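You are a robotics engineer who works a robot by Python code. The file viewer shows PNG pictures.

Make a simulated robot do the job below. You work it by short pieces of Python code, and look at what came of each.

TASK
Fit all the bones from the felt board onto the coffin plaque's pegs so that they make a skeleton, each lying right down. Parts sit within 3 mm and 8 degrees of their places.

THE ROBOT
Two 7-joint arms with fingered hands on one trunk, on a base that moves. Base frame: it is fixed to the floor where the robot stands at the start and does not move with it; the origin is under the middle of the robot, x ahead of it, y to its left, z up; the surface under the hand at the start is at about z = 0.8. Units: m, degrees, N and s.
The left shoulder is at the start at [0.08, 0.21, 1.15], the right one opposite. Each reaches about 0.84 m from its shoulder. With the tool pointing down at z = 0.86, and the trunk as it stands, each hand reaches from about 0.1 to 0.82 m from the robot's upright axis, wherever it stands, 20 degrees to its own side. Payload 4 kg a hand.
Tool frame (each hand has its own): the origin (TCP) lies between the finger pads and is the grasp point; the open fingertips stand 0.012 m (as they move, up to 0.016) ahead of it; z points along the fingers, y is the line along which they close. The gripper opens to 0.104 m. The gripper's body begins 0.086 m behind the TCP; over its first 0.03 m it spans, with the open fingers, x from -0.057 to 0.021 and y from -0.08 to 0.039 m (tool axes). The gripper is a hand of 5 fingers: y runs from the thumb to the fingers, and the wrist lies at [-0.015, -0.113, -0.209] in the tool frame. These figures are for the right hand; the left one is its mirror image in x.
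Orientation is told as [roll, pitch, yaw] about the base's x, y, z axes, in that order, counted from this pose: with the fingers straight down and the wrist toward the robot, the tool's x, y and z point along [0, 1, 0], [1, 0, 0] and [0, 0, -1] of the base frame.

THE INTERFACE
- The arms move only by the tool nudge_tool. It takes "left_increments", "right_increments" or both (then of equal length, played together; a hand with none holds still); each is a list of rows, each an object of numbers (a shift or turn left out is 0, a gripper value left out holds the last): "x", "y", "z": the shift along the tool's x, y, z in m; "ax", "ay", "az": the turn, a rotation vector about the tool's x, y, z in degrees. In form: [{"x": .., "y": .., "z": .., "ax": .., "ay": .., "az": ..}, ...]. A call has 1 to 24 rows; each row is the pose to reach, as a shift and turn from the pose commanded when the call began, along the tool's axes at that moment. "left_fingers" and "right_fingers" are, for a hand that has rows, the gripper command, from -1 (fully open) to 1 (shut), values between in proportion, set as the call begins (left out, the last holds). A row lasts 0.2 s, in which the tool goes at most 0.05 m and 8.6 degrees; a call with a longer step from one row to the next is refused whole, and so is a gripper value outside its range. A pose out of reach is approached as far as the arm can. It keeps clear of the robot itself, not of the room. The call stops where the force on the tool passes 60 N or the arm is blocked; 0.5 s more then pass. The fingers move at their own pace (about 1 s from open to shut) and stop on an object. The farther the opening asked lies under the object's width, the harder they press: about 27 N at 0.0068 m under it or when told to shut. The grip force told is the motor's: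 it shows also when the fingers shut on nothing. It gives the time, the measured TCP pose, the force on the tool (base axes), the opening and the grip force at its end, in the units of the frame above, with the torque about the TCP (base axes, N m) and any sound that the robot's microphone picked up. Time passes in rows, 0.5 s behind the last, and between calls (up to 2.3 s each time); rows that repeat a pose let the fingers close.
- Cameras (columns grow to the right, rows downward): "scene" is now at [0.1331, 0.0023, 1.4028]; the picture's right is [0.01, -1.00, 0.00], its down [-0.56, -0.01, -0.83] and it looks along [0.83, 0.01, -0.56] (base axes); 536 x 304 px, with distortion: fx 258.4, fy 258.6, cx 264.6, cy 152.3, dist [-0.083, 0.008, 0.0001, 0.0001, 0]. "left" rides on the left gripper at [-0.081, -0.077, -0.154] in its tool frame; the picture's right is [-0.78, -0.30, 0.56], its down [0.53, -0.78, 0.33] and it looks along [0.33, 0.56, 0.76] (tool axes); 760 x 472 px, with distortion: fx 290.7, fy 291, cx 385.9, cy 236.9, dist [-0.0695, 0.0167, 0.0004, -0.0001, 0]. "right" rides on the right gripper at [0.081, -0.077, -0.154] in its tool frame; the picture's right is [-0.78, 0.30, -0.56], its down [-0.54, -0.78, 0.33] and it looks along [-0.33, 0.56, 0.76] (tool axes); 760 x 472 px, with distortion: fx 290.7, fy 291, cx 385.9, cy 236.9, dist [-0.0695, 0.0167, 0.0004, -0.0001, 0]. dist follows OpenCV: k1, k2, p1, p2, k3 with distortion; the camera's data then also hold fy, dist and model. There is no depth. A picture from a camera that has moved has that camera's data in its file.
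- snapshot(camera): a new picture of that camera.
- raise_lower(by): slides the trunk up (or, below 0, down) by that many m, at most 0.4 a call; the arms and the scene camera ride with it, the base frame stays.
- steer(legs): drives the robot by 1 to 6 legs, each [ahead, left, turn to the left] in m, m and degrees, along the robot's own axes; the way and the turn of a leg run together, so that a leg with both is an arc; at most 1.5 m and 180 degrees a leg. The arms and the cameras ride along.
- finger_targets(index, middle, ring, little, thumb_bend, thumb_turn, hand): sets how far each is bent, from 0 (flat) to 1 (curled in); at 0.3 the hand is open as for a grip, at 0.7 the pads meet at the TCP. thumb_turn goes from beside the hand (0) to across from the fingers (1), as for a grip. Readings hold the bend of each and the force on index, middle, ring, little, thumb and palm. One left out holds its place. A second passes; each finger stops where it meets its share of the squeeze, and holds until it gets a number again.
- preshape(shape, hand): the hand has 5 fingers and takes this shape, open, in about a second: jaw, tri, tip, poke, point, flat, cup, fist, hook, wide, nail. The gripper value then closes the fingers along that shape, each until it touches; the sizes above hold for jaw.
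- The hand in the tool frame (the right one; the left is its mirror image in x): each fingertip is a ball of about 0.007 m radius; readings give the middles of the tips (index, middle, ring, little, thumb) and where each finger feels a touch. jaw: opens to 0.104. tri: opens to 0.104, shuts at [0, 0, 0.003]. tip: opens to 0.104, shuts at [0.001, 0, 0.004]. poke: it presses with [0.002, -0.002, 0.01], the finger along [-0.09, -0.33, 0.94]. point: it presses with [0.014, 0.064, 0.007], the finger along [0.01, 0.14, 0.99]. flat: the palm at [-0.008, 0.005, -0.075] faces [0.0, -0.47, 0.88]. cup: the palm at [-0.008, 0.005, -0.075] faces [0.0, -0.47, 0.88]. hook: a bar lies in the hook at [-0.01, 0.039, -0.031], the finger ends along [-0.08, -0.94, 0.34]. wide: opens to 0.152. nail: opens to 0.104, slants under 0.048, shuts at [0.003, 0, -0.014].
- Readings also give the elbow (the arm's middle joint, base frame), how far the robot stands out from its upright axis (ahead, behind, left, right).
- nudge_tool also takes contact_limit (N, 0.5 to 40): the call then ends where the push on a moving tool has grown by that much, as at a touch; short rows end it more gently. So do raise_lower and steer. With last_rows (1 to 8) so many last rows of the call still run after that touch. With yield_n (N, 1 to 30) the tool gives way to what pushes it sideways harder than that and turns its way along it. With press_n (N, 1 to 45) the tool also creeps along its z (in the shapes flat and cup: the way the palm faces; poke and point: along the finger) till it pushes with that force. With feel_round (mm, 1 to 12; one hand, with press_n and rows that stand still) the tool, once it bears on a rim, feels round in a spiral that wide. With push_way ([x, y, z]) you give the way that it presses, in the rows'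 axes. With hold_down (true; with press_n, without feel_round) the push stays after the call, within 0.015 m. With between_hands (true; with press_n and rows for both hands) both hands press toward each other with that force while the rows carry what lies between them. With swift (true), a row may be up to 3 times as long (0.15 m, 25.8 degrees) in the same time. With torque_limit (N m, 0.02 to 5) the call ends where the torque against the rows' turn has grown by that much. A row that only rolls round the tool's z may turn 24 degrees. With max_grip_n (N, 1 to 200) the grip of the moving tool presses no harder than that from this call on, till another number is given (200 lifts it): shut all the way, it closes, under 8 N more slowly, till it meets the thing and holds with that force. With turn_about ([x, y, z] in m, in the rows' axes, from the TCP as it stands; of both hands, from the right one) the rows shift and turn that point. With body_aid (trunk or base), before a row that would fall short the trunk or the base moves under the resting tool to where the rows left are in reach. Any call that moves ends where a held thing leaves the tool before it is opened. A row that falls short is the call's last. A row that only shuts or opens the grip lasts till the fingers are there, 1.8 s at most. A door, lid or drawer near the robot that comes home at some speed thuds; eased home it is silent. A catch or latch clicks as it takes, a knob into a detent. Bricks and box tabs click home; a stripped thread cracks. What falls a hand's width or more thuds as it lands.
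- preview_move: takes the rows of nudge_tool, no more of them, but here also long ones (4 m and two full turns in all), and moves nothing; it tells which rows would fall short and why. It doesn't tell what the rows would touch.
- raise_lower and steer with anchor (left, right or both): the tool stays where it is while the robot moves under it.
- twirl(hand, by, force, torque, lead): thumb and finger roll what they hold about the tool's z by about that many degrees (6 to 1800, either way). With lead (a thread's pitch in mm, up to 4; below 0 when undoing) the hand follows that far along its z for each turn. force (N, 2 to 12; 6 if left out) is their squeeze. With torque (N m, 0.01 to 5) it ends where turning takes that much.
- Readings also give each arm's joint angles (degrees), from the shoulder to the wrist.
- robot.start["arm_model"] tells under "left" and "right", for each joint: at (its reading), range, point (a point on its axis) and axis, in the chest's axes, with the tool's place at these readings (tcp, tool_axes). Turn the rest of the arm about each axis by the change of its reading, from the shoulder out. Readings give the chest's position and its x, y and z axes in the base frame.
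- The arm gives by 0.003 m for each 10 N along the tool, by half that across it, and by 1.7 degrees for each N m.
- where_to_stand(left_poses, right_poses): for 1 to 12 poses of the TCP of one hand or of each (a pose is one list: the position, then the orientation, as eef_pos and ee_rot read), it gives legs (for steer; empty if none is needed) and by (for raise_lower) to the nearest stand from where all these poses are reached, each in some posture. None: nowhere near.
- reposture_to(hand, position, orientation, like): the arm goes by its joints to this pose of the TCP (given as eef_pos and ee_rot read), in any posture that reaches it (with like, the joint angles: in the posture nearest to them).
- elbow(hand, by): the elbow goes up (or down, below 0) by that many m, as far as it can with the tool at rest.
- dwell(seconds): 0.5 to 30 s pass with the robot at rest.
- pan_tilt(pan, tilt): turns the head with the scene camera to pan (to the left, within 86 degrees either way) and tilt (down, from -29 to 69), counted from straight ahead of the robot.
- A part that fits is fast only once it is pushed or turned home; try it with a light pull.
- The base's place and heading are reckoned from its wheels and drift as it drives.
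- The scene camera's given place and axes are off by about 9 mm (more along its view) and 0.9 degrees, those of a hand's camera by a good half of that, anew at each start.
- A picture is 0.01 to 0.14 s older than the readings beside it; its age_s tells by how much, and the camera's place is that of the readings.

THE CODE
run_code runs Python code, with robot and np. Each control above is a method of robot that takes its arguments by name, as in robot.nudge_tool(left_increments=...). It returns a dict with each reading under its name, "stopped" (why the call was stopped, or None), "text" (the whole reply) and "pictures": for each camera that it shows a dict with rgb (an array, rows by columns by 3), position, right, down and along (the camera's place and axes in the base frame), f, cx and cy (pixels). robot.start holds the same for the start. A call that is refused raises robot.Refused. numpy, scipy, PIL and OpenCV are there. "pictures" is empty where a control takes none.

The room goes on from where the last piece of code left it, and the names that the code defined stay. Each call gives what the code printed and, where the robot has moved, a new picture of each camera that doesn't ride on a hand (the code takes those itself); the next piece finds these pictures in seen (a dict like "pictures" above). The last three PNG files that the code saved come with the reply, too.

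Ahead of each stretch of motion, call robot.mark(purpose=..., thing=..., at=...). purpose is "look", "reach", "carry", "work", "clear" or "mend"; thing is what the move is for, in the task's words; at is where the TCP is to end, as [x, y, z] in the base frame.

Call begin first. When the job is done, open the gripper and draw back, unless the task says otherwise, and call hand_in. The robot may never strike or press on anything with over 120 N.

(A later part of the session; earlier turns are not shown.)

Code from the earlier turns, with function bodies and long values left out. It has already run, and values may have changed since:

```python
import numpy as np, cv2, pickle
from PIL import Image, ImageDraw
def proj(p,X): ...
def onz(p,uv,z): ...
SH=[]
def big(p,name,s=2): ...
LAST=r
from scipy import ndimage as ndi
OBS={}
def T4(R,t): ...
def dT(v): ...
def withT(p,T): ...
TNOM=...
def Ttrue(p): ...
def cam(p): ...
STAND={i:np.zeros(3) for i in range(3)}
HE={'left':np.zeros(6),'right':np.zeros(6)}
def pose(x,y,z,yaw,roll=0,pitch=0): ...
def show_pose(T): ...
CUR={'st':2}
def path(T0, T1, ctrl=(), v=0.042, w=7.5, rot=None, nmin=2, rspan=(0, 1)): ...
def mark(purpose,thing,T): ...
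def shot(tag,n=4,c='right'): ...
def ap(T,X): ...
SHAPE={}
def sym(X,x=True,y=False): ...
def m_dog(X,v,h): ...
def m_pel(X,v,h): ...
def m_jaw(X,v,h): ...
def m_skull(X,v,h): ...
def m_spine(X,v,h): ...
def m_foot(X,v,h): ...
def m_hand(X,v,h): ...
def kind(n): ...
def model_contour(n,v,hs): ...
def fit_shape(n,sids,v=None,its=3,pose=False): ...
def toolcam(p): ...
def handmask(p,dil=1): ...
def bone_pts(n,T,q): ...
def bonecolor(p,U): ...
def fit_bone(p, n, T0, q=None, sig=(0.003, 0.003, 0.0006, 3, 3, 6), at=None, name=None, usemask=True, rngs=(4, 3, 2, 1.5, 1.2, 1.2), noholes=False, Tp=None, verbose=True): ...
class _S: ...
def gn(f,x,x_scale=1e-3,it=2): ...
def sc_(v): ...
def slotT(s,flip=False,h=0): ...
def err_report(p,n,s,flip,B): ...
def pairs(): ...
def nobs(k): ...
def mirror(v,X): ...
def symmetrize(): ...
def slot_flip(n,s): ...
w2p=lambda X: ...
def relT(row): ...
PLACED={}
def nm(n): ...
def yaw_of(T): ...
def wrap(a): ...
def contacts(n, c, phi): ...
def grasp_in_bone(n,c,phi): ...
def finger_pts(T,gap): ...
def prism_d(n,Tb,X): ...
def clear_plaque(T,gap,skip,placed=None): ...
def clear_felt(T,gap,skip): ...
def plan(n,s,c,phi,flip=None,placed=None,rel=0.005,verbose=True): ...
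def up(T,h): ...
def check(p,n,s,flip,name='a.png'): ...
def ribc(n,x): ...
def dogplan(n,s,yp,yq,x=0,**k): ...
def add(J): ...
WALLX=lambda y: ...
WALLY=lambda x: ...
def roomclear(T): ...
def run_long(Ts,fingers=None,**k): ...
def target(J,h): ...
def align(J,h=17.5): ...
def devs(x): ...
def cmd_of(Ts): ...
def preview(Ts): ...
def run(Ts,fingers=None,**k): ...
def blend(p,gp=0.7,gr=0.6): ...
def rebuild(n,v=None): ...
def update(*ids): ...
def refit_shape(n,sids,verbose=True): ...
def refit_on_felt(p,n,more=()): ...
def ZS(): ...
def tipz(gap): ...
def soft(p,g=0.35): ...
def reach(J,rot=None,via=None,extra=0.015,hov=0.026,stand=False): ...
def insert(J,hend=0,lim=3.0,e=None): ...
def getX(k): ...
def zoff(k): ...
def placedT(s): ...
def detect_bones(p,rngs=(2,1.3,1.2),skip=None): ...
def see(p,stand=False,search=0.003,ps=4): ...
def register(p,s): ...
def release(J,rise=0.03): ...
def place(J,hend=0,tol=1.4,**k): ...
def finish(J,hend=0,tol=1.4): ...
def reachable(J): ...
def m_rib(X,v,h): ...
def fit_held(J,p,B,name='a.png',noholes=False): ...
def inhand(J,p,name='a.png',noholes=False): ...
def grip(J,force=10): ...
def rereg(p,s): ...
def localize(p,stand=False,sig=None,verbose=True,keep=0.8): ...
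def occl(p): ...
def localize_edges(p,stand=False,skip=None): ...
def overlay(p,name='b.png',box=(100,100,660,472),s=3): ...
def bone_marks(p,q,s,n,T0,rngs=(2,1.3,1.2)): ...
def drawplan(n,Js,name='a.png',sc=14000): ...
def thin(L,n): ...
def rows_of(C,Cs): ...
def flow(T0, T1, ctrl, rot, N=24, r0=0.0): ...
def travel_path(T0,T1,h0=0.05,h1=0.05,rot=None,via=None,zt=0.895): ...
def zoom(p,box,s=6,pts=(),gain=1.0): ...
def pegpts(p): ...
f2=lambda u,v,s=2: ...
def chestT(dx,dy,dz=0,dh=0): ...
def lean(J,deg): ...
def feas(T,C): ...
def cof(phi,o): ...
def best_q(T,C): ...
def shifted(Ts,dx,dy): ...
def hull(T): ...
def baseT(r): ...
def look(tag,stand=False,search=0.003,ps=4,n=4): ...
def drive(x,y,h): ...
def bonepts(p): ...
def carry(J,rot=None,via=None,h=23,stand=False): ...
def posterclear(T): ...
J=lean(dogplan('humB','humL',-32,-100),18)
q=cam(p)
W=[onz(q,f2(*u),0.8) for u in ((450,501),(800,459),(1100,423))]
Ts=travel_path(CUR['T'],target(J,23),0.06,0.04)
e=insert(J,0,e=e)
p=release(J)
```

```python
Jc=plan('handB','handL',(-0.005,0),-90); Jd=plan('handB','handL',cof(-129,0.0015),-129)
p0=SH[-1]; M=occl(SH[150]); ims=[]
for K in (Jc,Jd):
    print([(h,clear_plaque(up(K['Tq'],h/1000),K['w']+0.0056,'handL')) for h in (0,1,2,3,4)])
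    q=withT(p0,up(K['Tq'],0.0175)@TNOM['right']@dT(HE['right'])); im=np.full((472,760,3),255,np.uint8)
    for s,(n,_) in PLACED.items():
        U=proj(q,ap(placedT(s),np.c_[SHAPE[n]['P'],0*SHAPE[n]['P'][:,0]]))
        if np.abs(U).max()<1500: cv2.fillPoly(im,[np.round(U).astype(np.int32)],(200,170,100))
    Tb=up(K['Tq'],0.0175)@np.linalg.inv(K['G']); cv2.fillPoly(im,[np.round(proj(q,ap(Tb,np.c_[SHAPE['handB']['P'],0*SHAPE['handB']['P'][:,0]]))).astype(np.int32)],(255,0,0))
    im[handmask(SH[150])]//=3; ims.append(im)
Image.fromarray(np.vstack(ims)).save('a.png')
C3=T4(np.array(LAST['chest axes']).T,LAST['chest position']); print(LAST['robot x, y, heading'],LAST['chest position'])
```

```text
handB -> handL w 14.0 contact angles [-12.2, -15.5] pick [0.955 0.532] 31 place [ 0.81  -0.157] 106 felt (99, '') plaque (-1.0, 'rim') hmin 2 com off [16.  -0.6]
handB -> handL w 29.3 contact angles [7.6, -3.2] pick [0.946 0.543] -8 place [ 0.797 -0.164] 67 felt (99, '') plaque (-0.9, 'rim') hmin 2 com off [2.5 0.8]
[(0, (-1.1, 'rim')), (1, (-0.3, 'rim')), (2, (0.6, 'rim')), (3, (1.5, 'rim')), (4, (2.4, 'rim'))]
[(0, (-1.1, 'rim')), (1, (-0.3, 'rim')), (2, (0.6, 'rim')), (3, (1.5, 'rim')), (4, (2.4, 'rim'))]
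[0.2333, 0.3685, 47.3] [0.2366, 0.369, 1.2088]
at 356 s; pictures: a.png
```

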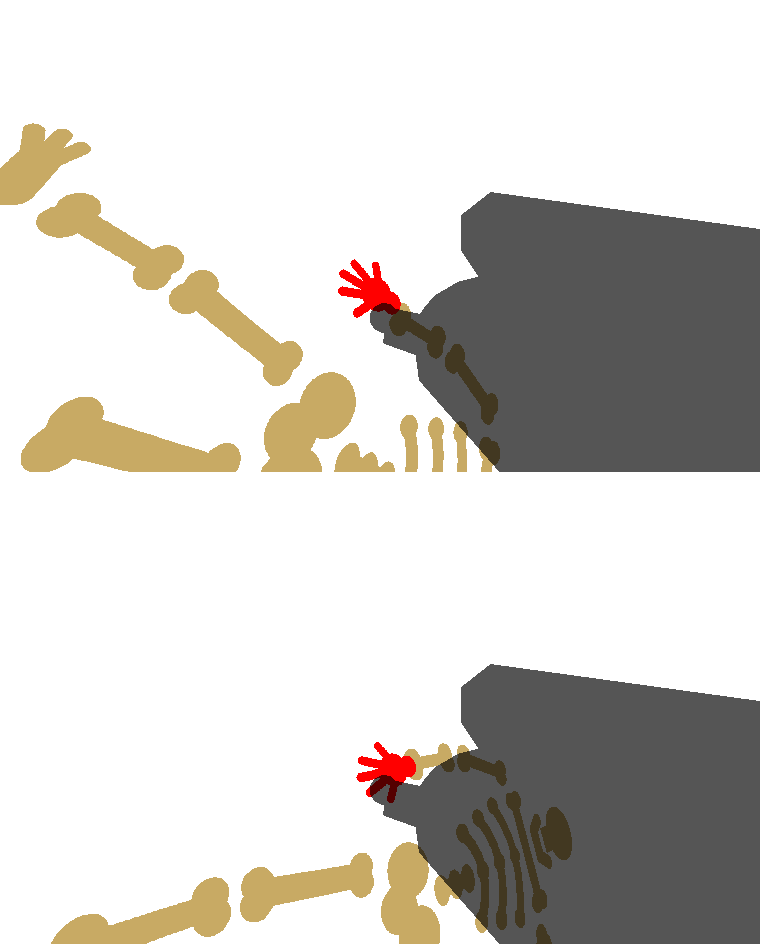

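```python
J=Jc
Ts=travel_path(CUR['T'],up(J['Tp'],0.026),0.03,0.03); print(len(Ts),min(posterclear(T) for T in Ts),min(roomclear(T) for T in Ts)); assert min(posterclear(T) for T in Ts)>0.025
p=reach(J); print(FITINFO[1].sum(),len(FITINFO[0]))
op=J['open']; J=plan('handB','handL',(-0.005,0),-90); J['open']=op
```

```text
19 0.08953716392538749 0.08853434350563008
run 19 rows; stopped None | off [-0.7, -2.1, 2.1, -0.2, 0.0, -0.1] | F [0.0, 1.2, 0.3] gap 0.0266 grip 0.1 q [19, 38, 11, 67, 1, -68, -14] elb [0.59, 0.37, 0.96] t 360.2 
loc 154 2 of 2 rms 0.06 d [0.12, 0.83, -0.37, -0.01, 0.0, 0.01] T [0.9546, 0.5319, 0.8464, 0.03, -0.16, 30.68]
   marks {'h': 2, 'p': 0, 'b': 0}
   actual-aimed [-0.9, -0.2, -1.5] [0.11, -0.12, 0.01]  actual-commanded [-0.9, -0.2, -1.5] [0.11, -0.12, 0.01]
shape handB [6.94, 5.89, 10.42, 31.93, 2.57, 27.93, 10.0, 13.98, 16.94, 9.79, 3.11, 7.13, 7.47] hole r 2.84 shift [0.01, -0.01] -0.0
fit handB pts 392 of 403 rms 0.15 move [0.06, 0.05, 0.13, 0.2, -0.23, 0.09] sd [0.11, 0.11, 0.25, 0.23, 0.24, 0.11]
392 410
handB -> handL w 13.8 contact angles [-11.7, -11.8] pick [0.955 0.532] 31 place [ 0.81  -0.157] 106 felt (99, '') plaque (-0.9, 'rim') hmin 2 com off [16.2 -0.6]
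at 360 s; pictures: scene, a.png
```

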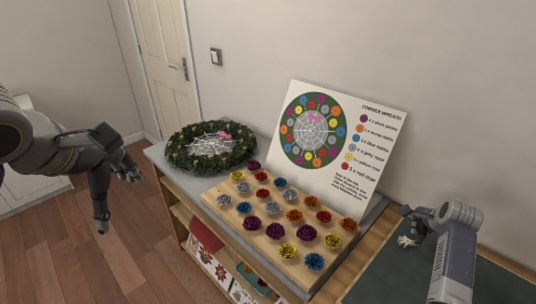

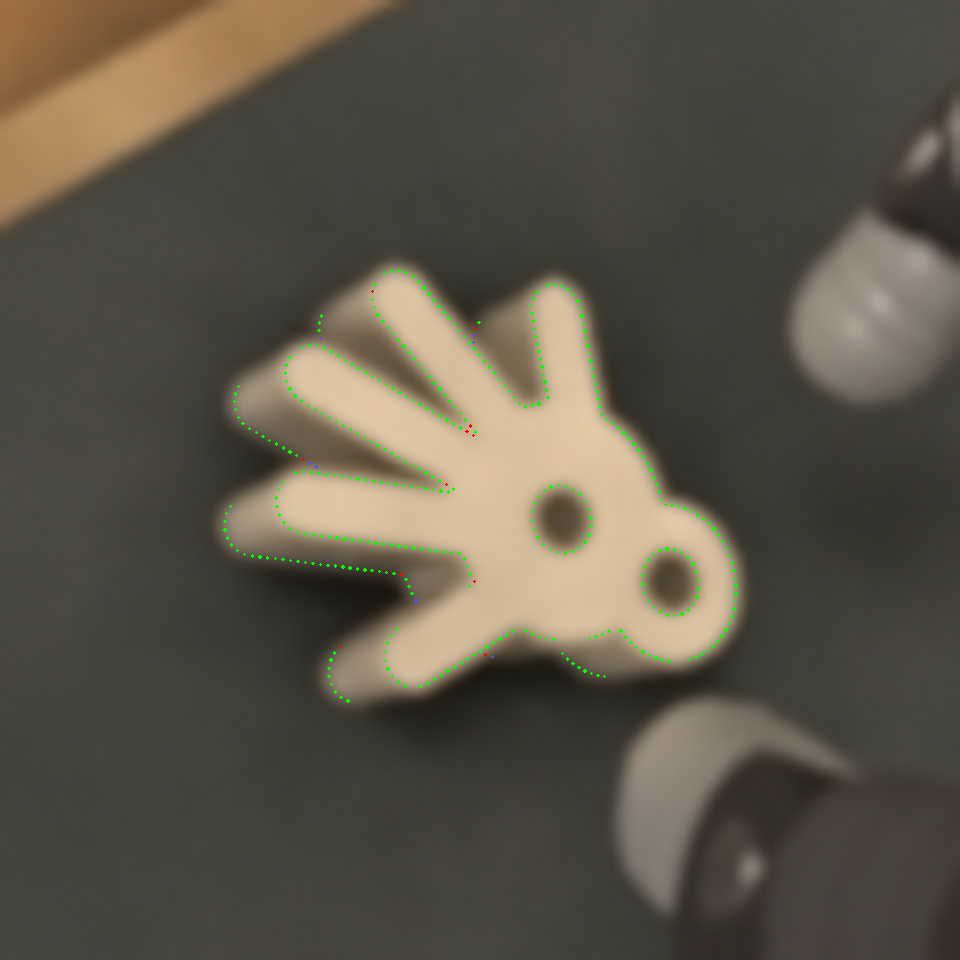

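```python
p=grip(J)
bx,by,bh=LAST['robot x, y, heading']
for ty in (0.02,-0.04,-0.08):
    tx=0.2477-0.053*(ty-0.078)-0.001; d=(tx-bx,ty-by)
    Tv=shifted([target(J,55)],*d)[0]
    Ts=travel_path(CUR['T'],Tv,0.06,0.01); t=preview(Ts+shifted([target(J,23),target(J,0)],*d))
    print(ty,len(Ts),show_pose(Tv),t[:200],best_q(target(J,0),T4(C3[:3,:3],C3[:3,3]+[*d,0])))
```

```text
run 4 rows; stopped None | off [-0.3, -1.3, -0.2, -0.2, -0.0, 0.1] | F [0.0, -0.2, 0.3] gap 0.0266 grip 0.0 q [19, 37, 12, 64, 2, -64, -14] elb [0.59, 0.36, 0.96] t 361.3 
loc 155 2 of 2 rms 0.03 d [-0.04, 0.42, -0.28, -0.0, 0.0, 0.0] T [0.9542, 0.5319, 0.8221, 0.0, -0.21, 30.7]
   marks {'h': 2, 'p': 0, 'b': 0}
   actual-aimed [-1.2, -0.1, 0.5] [0.11, -0.18, -0.18]  actual-commanded [-1.4, -0.1, 0.2] [0.16, -0.23, -0.17]
run 3 rows; stopped None | off [-0.6, -0.5, 0.2, -0.1, -0.0, 0.0] | F [-0.4, -0.1, 0.2] gap 0.0067 grip 10.2 q [19, 37, 12, 64, 2, -64, -14] elb [0.59, 0.36, 0.96] t 363.2 
[10.6, 0.1, 0.0, 0.1, 10.2, 0.0] [0.0035, 0.0094, 0.0052] [-0.0005, -0.0122, 0.0016] [[0.0021, 0.0059, 0.0053], None, None, None, [0.0007, -0.0064, 0.003]]
fit handB pts 359 of 385 rms 0.19 move [1.3, 1.22, 0.63, 2.82, -0.68, 8.61] sd [0.1, 0.1, 0.18, 0.2, 0.2, 0.12]
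0.02 12 [0.7942, 0.1919, 0.8852, -0.45, -3.07, 97.65] every row is in reach (16, [-68, -50, 111, 70, 85, -98, -97], [0.54, -0.28, 1.01])
-0.04 12 [0.7911, 0.2519, 0.8852, -0.45, -3.07, 97.65] every row is in reach (20, [-70, -46, 109, 77, 83, -94, -89], [0.55, -0.32, 1.0])
-0.08 12 [0.7889, 0.2919, 0.8852, -0.45, -3.07, 97.65] every row is in reach (20, [-72, -45, 106, 81, 83, -90, -84], [0.55, -0.36, 0.99])
at 363 s; pictures: scene, a.png
```

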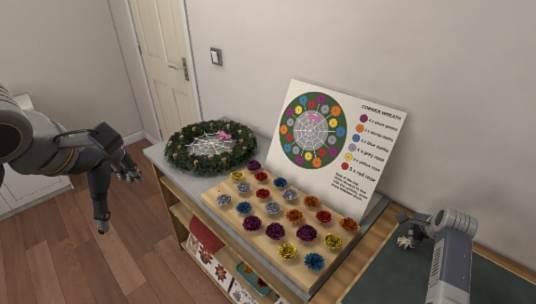

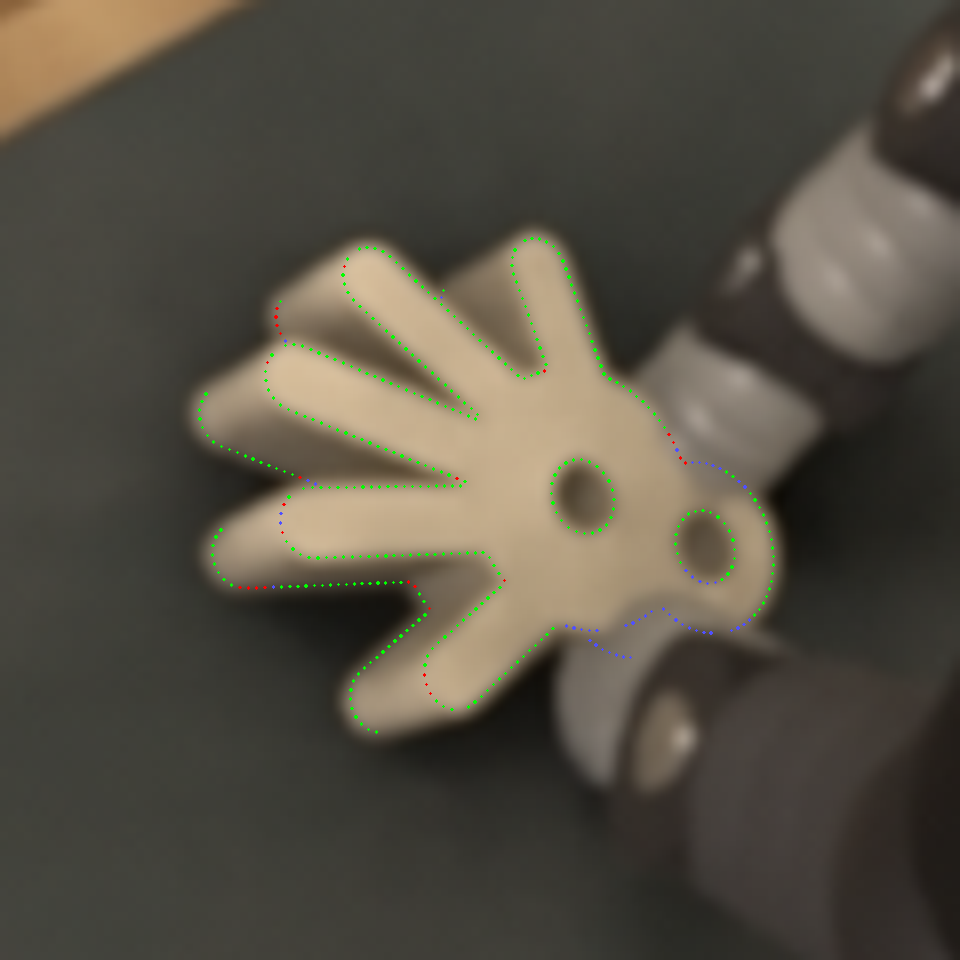

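```python
ty=-0.04; tx=0.2477-0.053*(ty-0.078)-0.001; d=(tx-bx,ty-by)
mark('carry',nm('handB'),target(J,0))
r=run_long(travel_path(CUR['T'],shifted([target(J,50)],*d)[0],0.06,0.01)); print(r['right_finger forces'],r['right_fingertips'][0],r['right_elbow'],r['stands out'])
assert not r['stopped'] and r['right_finger forces'][0]>2 and r['right_elbow'][1]+d[1]>-0.43 and r['right_elbow'][2]>0.9
off=np.linalg.inv(CUR['T'])@CUR['C']
r=drive(tx,ty,47.7); print(r['right_finger forces'])
p=shot('after drive 2'); big(p,'a.png')
```

```text
run 12 rows; stopped None | off [0.7, -1.0, -0.3, 0.3, -0.0, 0.0] | F [-0.1, -0.2, 0.1] gap 0.0043 grip 9.8 q [95, 37, -37, 81, 66, -115, -88] elb [0.55, 0.15, 0.96] t 366.1 
[10.1, 0.1, 0.1, 0.0, 10.2, 0.0] [0.0017, 0.0099, 0.0047] [0.5489, 0.1529, 0.9614] [0.502, 0.27, 0.535, 0.659]
drive None [0.2534, -0.0347, 48.4] 369.1 [0.8143, -0.1405, 0.8802, -0.45, -3.07, 98.75] [0.8116, -0.1517, 0.8789] [-0.5, -3.2, 98.2] [0.2539, -0.0337, 1.2099]
[10.1, 0.0, 0.1, 0.0, 10.2, 0.0]
at 369 s; pictures: scene, a.png
```

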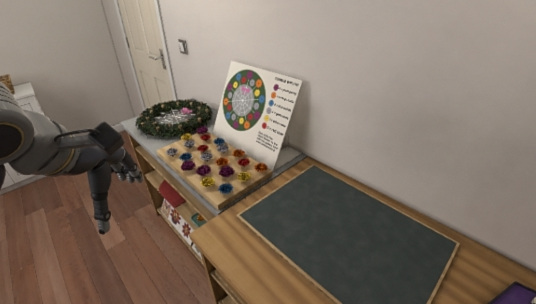

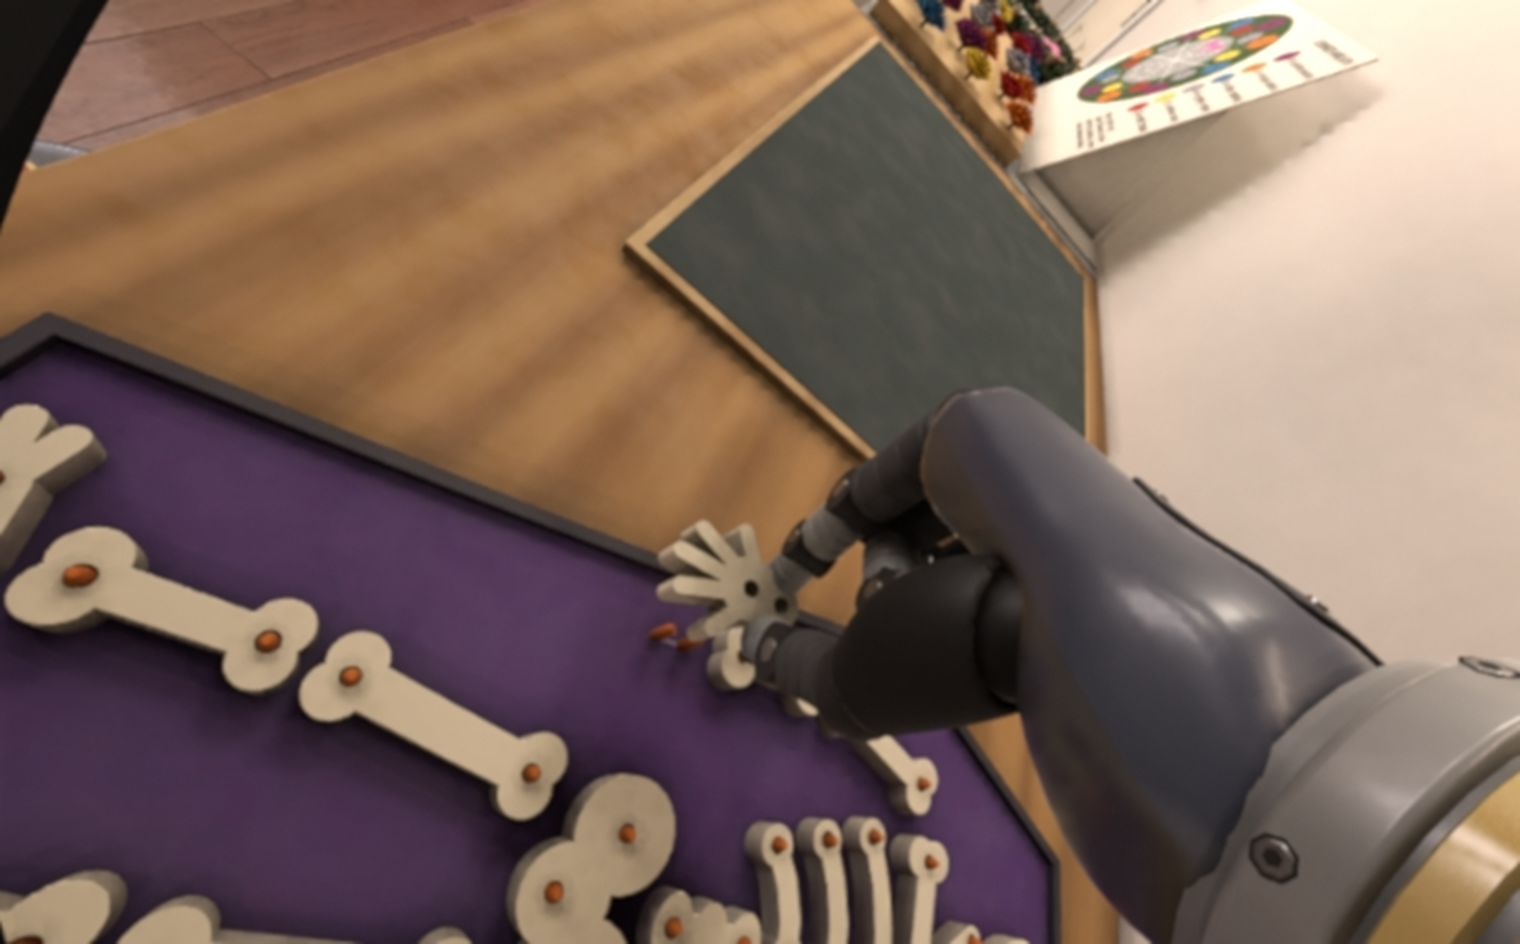

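```python
q=cam(p)
man={('b','shinL',0):f2(267,640),('b','shinL',1):f2(80,574),('b','femL',0):f2(532,773),('b','femL',1):f2(350,675)}
print({k:np.round(proj(q,getX(k)),1).tolist() for k in man},{k:v.tolist() for k,v in man.items()})
# match by nearest projected hole, then refine
cands=[k for k in [('b',s,i) for s in ('shinL','femL') for i in (0,1)]]
OBS[p['id']]={min(cands,key=lambda k:np.linalg.norm(proj(q,getX(k))-v)):v for v in man.values()}
STSIG=np.array([0.02,0.02,0.03]); localize(p,True,keep=3)
STSIG=np.array([0.004,0.004,0.008]); see(p,True,0.002,3); localize_edges(p,True); print(np.round(STAND[4]*[1000,1000,57.3],2))
STSIG=np.array([0.002,0.002,0.004])
CUR['T']=Ttrue(p); CUR['C']=CUR['T']@off
e=inhand(J,p); print(show_pose(target(J,0)))
Image.fromarray(zoom(p,(0,200,520,472),3,pegpts(p)+bonepts(p),1.3)).save('b.png')
print(preview([target(J,23),target(J,17.5),target(J,2)]))
```

```text
{('b', 'shinL', 0): [129.0, 331.3], ('b', 'shinL', 1): [31.5, 299.0], ('b', 'femL', 0): [263.3, 396.9], ('b', 'femL', 1): [171.0, 348.9]} {('b', 'shinL', 0): [133.25, 319.75], ('b', 'shinL', 1): [39.75, 286.75], ('b', 'femL', 0): [265.75, 386.25], ('b', 'femL', 1): [174.75, 337.25]}
loc 157 4 of 4 rms 0.45 d [-0.0, -0.02, 0.16, -0.0, 0.07, 0.0] T [0.8128, -0.1507, 0.8794, -0.38, -3.19, 98.42]
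loc 157 4 of 4 rms 0.14 d [-0.02, 0.06, -0.94, 0.02, 0.03, 0.0] T [0.8131, -0.1508, 0.8805, -0.42, -3.17, 98.31]
   marks {'h': 0, 'p': 0, 'b': 4}
   edges 556 of 560 rms 0.19 pegs 0 change [0.03, -0.05, 0.51] sd [0.69, 0.69, 0.12]
[ 0.73 -1.17  0.17]
fit handB pts 304 of 332 rms 0.18 move [1.42, 1.51, 0.39, 1.02, 0.66, 1.02] sd [0.11, 0.11, 0.19, 0.24, 0.28, 0.15]
hole bottoms - pegs (dx,dy,height) [[2.04, 5.95, 49.55], [1.83, 7.41, 49.3]] tilt [-0.8 -2.1]
[0.8108, -0.1561, 0.8304, 0.68, -1.22, 105.22]
every row is in reach
at 369 s; pictures: scene, a.png, b.png
```

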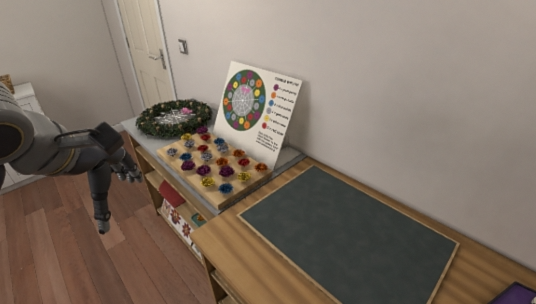

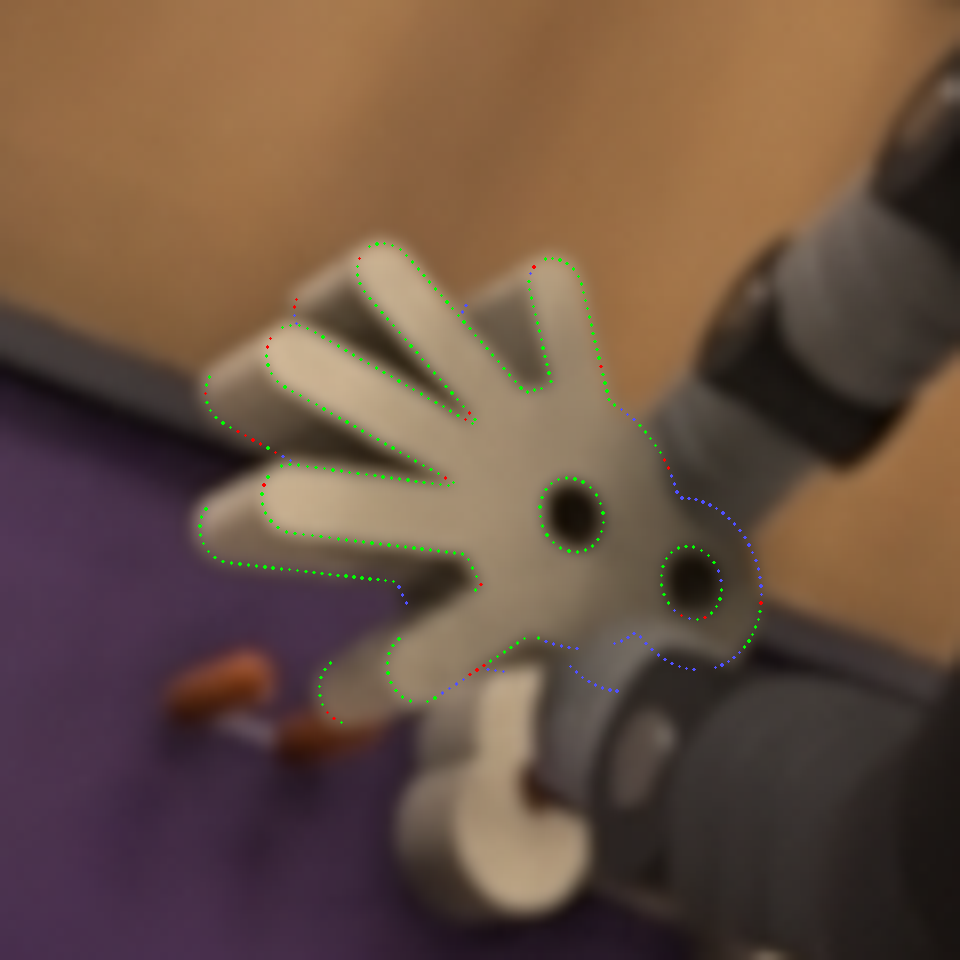

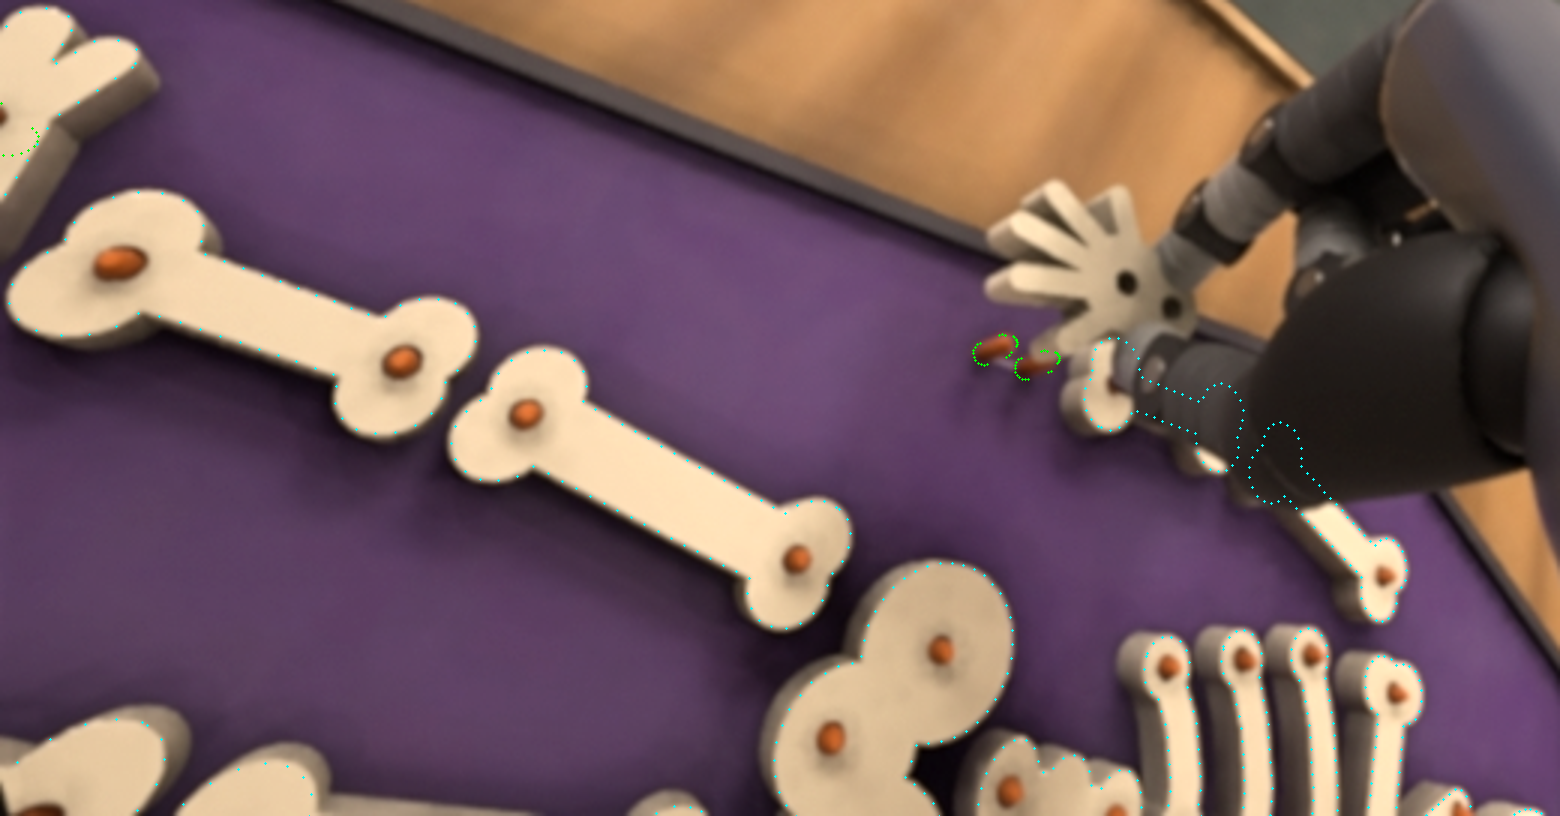

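```python
mark('carry',nm('handB'),target(J,0))
r=run(path(CUR['T'],target(J,18.3),ctrl=[target(J,27)[:3,3]],v=0.012,w=3))
p=look('tips handL'); e=inhand(J,p); print(FITINFO[1].sum(),r['right_finger forces'],r['right_fingertips'][0])
print([(h,clear_plaque(target(J,h),J['w']+0.0056,J['s'])) for h in (0,1,2,3,4)])
```

```text
run 5 rows; stopped None | off [-0.5, 0.0, 1.1, 0.2, -0.1, -0.0] | F [-0.3, 0.4, -0.2] gap 0.0043 grip 10.4 q [94, 37, -40, 76, 63, -114, -97] elb [0.57, -0.24, 0.96] t 370.5 
loc 158 6 of 6 rms 0.23 d [0.51, -0.11, -0.39, -0.0, 0.07, -0.09] T [0.8111, -0.156, 0.8479, 0.64, -1.06, 105.34]
   marks {'h': 0, 'p': 0, 'b': 6}
   edges 519 of 550 rms 0.21 pegs 0 change [0.09, -0.03, -0.08] sd [0.05, 0.05, 0.1]
   actual-aimed [0.3, -0.0, -0.7] [-0.16, -0.22, 0.07]  actual-commanded [0.3, -0.0, -0.7] [-0.16, -0.22, 0.07]
fit handB pts 295 of 304 rms 0.17 move [1.4, 1.46, 0.24, 0.93, 0.41, 1.1] sd [0.11, 0.11, 0.19, 0.23, 0.28, 0.14]
hole bottoms - pegs (dx,dy,height) [[0.21, 0.0, 17.4], [0.34, 0.01, 17.42]] tilt [0.  0.1]
295 [10.3, 0.0, 0.0, 0.1, 10.1, 0.0] [0.0017, 0.0099, 0.0047]
[(0, (-1.1, 'rim')), (1, (-0.2, 'rim')), (2, (0.7, 'rim')), (3, (1.6, 'rim')), (4, (2.5, 'rim'))]
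at 370 s; pictures: scene, a.png
```

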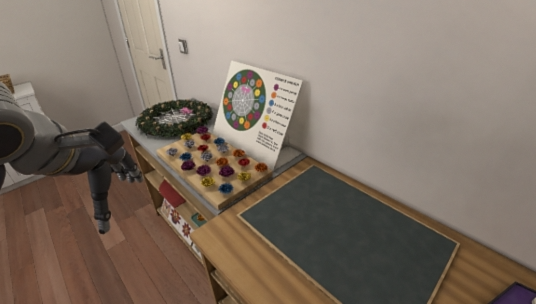

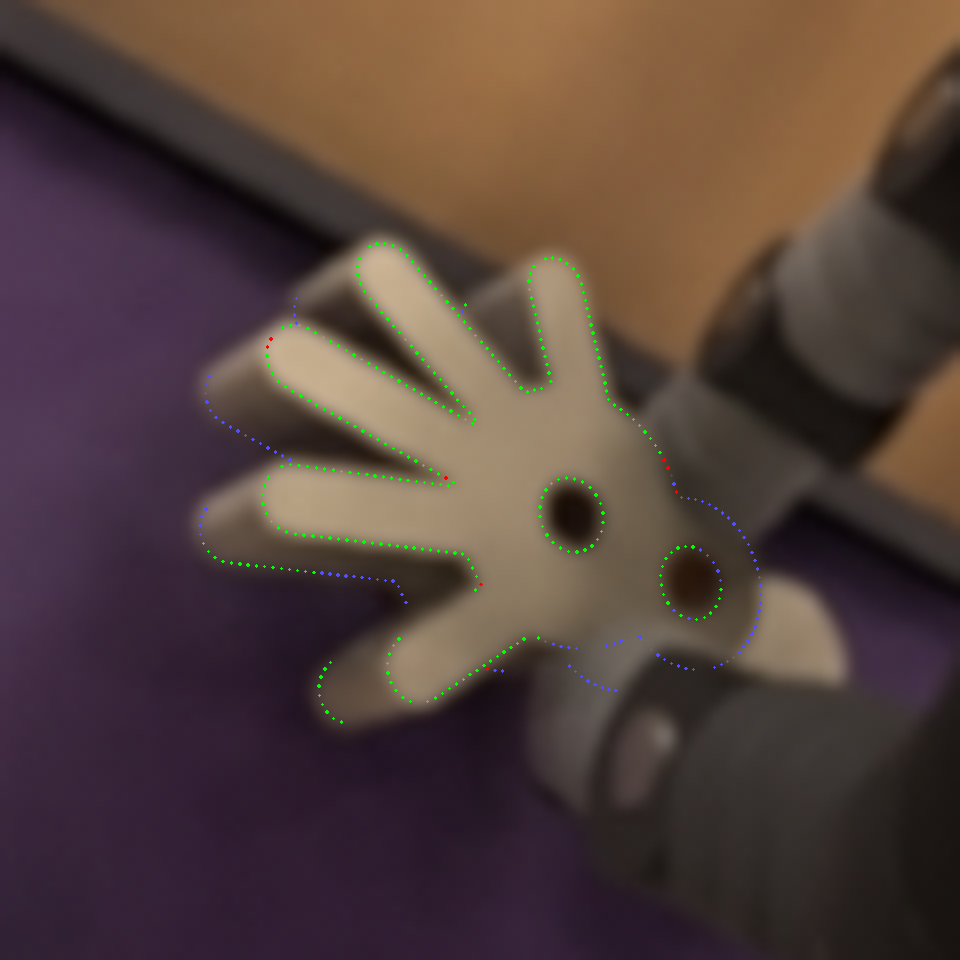

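```python
J['tight']=True
e=insert(J,1.6,e=e); Image.open('a.png').save('b.png')
assert e[:,2].max()<5 and np.abs(e[:,:2]).max()<1.3,'not down'
print(preview([up(CUR['T'],0.015),up(CUR['T'],0.03)]))
p=release(J)
```

```text
end height 1.6
run 10 rows; stopped None | off [-0.4, 0.2, -1.9, -0.1, 0.2, -0.0] | F [-0.4, -0.5, -0.2] gap 0.0043 grip 10.3 q [94, 36, -41, 74, 62, -113, -99] elb [0.57, -0.24, 0.96] t 372.7 
[10.4, 0.1, 0.0, 0.0, 10.4, 0.0]
loc 159 2 of 2 rms 0.05 d [0.22, -0.15, 0.11, -0.0, -0.0, 0.03] T [0.811, -0.156, 0.8336, 0.63, -1.16, 105.07]
   marks {'h': 0, 'p': 0, 'b': 2}
   edges 440 of 473 rms 0.21 pegs 0 change [0.34, 0.29, 0.75] sd [0.04, 0.04, 0.1]
   actual-aimed [-0.2, 0.3, 0.7] [-0.03, 0.22, -0.01]  actual-commanded [-0.1, 0.3, 0.3] [-0.11, 0.12, 0.02]
fit handB pts 239 of 245 rms 0.15 move [1.29, 1.58, 0.19, 0.75, 0.93, 1.65] sd [0.11, 0.13, 0.2, 0.25, 0.26, 0.15]
hole bottoms - pegs (dx,dy,height) [[-0.08, 0.28, 2.25], [0.07, 0.2, 2.19]] tilt [-0.2 -0.3]
every row is in reach
pinch middle off by -0.8
run 5 rows; stopped None | off [0.6, -0.5, 0.2, -0.0, 0.0, 0.1] | F [0.2, 0.2, -0.4] gap 0.0212 grip 0.1 q [95, 39, -41, 77, 66, -115, -95] elb [0.58, -0.25, 0.97] t 374.9 
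loc 160 8 of 8 rms 0.23 d [0.05, -0.07, -0.32, 0.02, 0.01, -0.09] T [0.8101, -0.1562, 0.8618, 0.63, -1.21, 105.13]
   marks {'h': 0, 'p': 0, 'b': 8}
   edges 584 of 598 rms 0.21 pegs 0 change [0.06, -0.02, -0.01] sd [0.05, 0.07, 0.1]
   actual-aimed [-0.6, -0.3, -0.8] [0.03, 0.04, -0.02]  actual-commanded [-0.6, -0.2, -0.8] [-0.03, 0.06, -0.01]
fit handB pts 270 of 275 rms 0.15 move [-0.26, 0.25, 0.09, -0.18, -0.22, 0.57] sd [0.16, 0.17, 0.41, 0.37, 0.33, 0.15]
hole bottoms - pegs (dx,dy,height) [[0.19, -0.11, 0.06], [0.35, -0.19, 0.11]] tilt [ 0.3 -0.1]
at 375 s; pictures: scene, b.png, a.png
```

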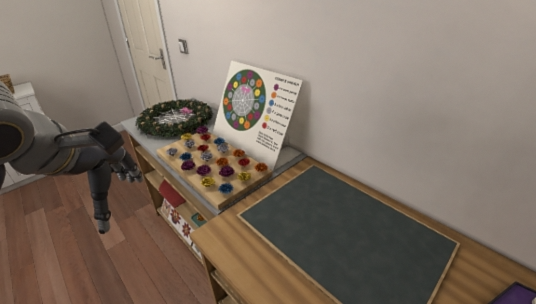

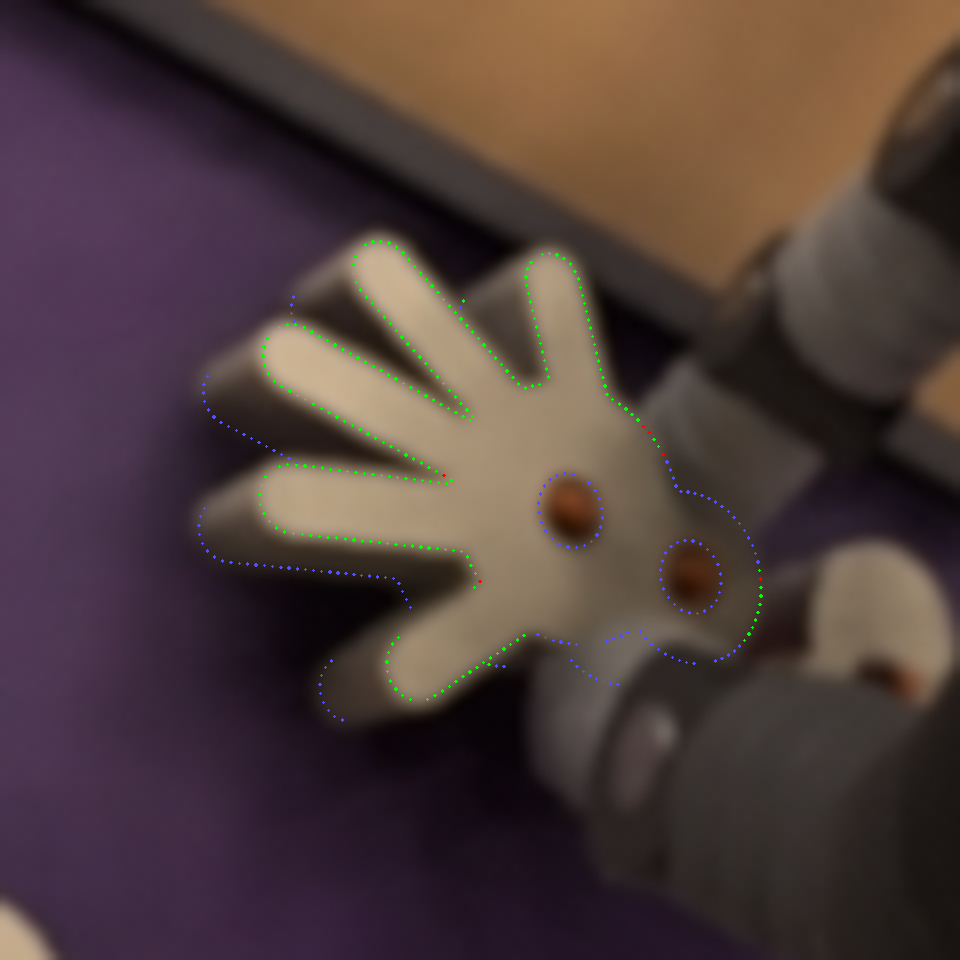

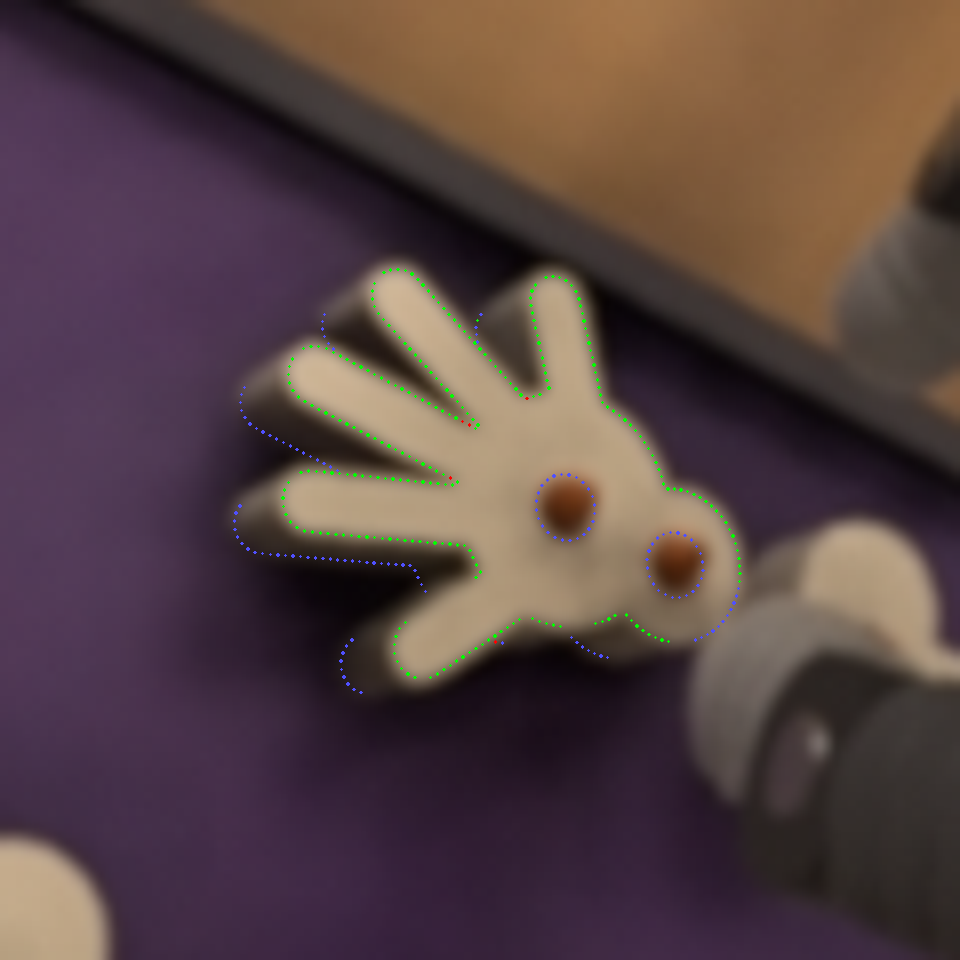

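```python
ALL=np.vstack([ap(placedT(s),np.c_[SHAPE[n]['P'],0*SHAPE[n]['P'][:,0]][::3]) for s,(n,_) in PLACED.items()])
Mk=ndi.binary_dilation(occl(SH[160]),iterations=8); Mk[215:380,385:470]=True
out=[]
for x in (0.66,0.7,0.74,0.78):
  for y in (-0.36,-0.32,-0.28,-0.24,-0.2):
    for z in (0.98,1.02):
      for yaw in (-20,-10,0,10,20,30):
        T=pose(x,y,z,yaw); q=withT(p,T@TNOM['right']@dT(HE['right'])); U=proj(q,ALL); ins=(U[:,0]>15)&(U[:,0]<745)&(U[:,1]>15)&(U[:,1]<457)
        Ui=np.clip(np.round(U).astype(int),0,[759,471]); vis=(ins&~Mk[Ui[:,1],Ui[:,0]]).mean()
        out.append((round(vis,3),-round(np.linalg.norm(ALL-q['position'],axis=1).max(),3),x,y,z,yaw,round(roomclear(T),3)))
out.sort(reverse=True); print(*out[:14],sep='\n'); print([o for o in out if o[0]==1 and o[2]<=0.7][:8])
```

```text
(np.float64(1.0), np.float64(-0.481), 0.74, -0.32, 0.98, -10, 0.153)
(np.float64(1.0), np.float64(-0.484), 0.74, -0.36, 0.98, -10, 0.113)
(np.float64(1.0), np.float64(-0.494), 0.74, -0.32, 0.98, 0, 0.149)
(np.float64(1.0), np.float64(-0.498), 0.74, -0.36, 0.98, 0, 0.109)
(np.float64(1.0), np.float64(-0.498), 0.7, -0.32, 0.98, -20, 0.158)
(np.float64(1.0), np.float64(-0.499), 0.7, -0.28, 0.98, -20, 0.198)
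(np.float64(1.0), np.float64(-0.5), 0.7, -0.36, 0.98, -20, 0.118)
(np.float64(1.0), np.float64(-0.507), 0.78, -0.36, 1.02, 10, 0.087)
(np.float64(1.0), np.float64(-0.507), 0.74, -0.28, 1.02, -10, 0.193)
(np.float64(1.0), np.float64(-0.507), 0.74, -0.32, 1.02, -10, 0.153)
(np.float64(1.0), np.float64(-0.51), 0.74, -0.36, 1.02, -10, 0.113)
(np.float64(1.0), np.float64(-0.511), 0.78, -0.32, 1.02, 20, 0.108)
(np.float64(1.0), np.float64(-0.511), 0.74, -0.36, 0.98, 10, 0.089)
(np.float64(1.0), np.float64(-0.512), 0.7, -0.32, 0.98, -10, 0.155)
[(np.float64(1.0), np.float64(-0.498), 0.7, -0.32, 0.98, -20, 0.158), (np.float64(1.0), np.float64(-0.499), 0.7, -0.28, 0.98, -20, 0.198), (np.float64(1.0), np.float64(-0.5), 0.7, -0.36, 0.98, -20, 0.118), (np.float64(1.0), np.float64(-0.512), 0.7, -0.32, 0.98, -10, 0.155), (np.float64(1.0), np.float64(-0.515), 0.7, -0.36, 0.98, -10, 0.115), (np.float64(1.0), np.float64(-0.523), 0.7, -0.32, 1.02, -20, 0.158), (np.float64(1.0), np.float64(-0.524), 0.7, -0.28, 1.02, -20, 0.198), (np.float64(1.0), np.float64(-0.525), 0.7, -0.36, 1.02, -20, 0.118)]
at 375 s; pictures: none, as the robot has not moved
```

```python
T1=pose(0.70,-0.31,0.99,-12); a=CUR['T'][:3,3]
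Ts=path(CUR['T'],T1,ctrl=[[a[0],a[1],0.93],[0.76,-0.22,0.99]],rot=wrap(-12-yaw_of(CUR['T'])),v=0.04,w=8.3)
print(len(Ts),preview(Ts)); mark('clear','skeleton',T1)
r=run_long(Ts,fingers=-1)
p=shot('final',n=6); big(p,'a.png')
```

```text
16 right hand would fall short: row 8, 9, 10, 11, 12, 13, 14, 15, 16 (row 8: joint 1, 6 at its end (1 is at the shoulder); short by 0.019 m and 8.0 degrees; another posture of the arm reaches the last pose; with body_aid the robot looks for a place from which the rows are in reach)
Traceback (most recent call last):
  File "code149", line 4, in <module>
    r=run_long(Ts,fingers=-1)
AssertionError: right hand would fall short: row 8, 9, 10, 11, 12, 13, 14, 15, 16 (row 8: joint 1, 6 at its end (1 is at the shoulder); short by 0.019 m and 8.0 degrees; another posture of the arm reaches the last pose; with body_aid the robot looks for a place from which the rows are in reach)
at 375 s; pictures: scene
```

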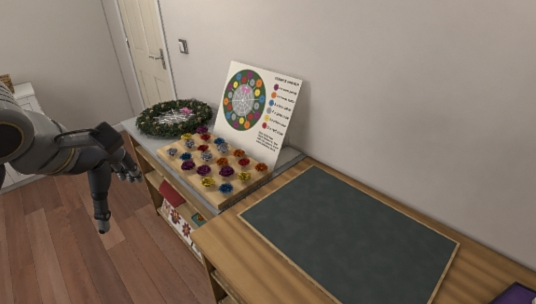

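```python
def vis_of(T):
    q=withT(p,T@TNOM['right']@dT(HE['right'])); U=proj(q,ALL); ins=(U[:,0]>15)&(U[:,0]<745)&(U[:,1]>15)&(U[:,1]<457)&((ALL-q['position'])@q['along']>0.08)
    Ui=np.clip(np.round(U).astype(int),0,[759,471]); return round(float((ins&~Mk[Ui[:,1],Ui[:,0]]).mean()),3),round(float(np.linalg.norm(ALL-q['position'],axis=1).max()),3)
p=SH[160]; cand=[]
for x in (0.68,0.72,0.76,0.8):
  for y in (-0.3,-0.24,-0.18,-0.12):
    for z in (0.96,1.0):
      for yaw in (-40,-25,-10,5,20):
        for pit in (0,-15,-25):
          for rol in (0,15):
            T=pose(x,y,z,yaw,rol,pit); v=vis_of(T)
            if v[0]==1: cand.append((v[1]+0.25*np.linalg.norm(T[:3,3]-a)+0.0004*(105-yaw),v[1],x,y,z,yaw,rol,pit))
cand.sort(); print(len(cand)); ok=[]
for c in cand[:60]:
    T1=pose(*c[2:]); Ts=path(CUR['T'],T1,ctrl=[[a[0],a[1],0.91],[(a[0]+c[2])/2+0.02,(a[1]+c[3])/2,0.95]],rot=wrap(c[5]-yaw_of(CUR['T'])),v=0.04,w=8.3)
    t=preview(Ts)
    if t.startswith('every'): ok.append((c,Ts)); print(np.round(c,3).tolist(),len(Ts),round(min(roomclear(T) for T in Ts),3))
    if len(ok)>=8: break
```

```text
17
[0.579, 0.484, 0.72, -0.3, 0.96, -10.0, 0.0, 0.0] 16 0.165
[0.6, 0.494, 0.68, -0.3, 0.96, -25.0, 0.0, 0.0] 18 0.172
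[0.617, 0.511, 0.68, -0.3, 0.96, -25.0, 0.0, -15.0] 18 0.156
[0.636, 0.536, 0.68, -0.3, 0.96, -10.0, 0.0, -15.0] 16 0.145
[0.644, 0.532, 0.68, -0.3, 1.0, -25.0, 0.0, -15.0] 18 0.155
at 375 s; pictures: scene
```

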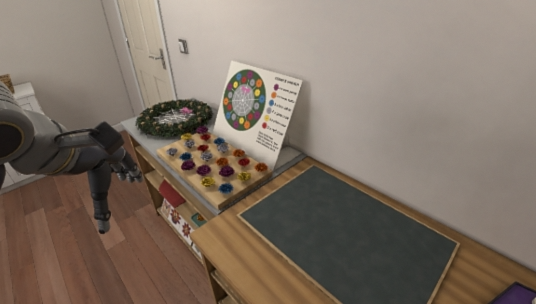

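```python
c,Ts=ok[-1]; mark('clear','skeleton',Ts[-1])
r=run_long(Ts,fingers=-1)
p=shot('final',n=6); big(p,'a.png')
```

```text
run 18 rows; stopped None | off [1.1, 0.5, 0.0, 0.0, -0.0, 0.0] | F [0.0, 0.1, -0.5] gap 0.0973 grip 0.0 q [89, 4, 24, 144, 30, -101, -22] elb [0.47, -0.11, 0.91] t 379.4
at 382 s; pictures: scene, a.png
```

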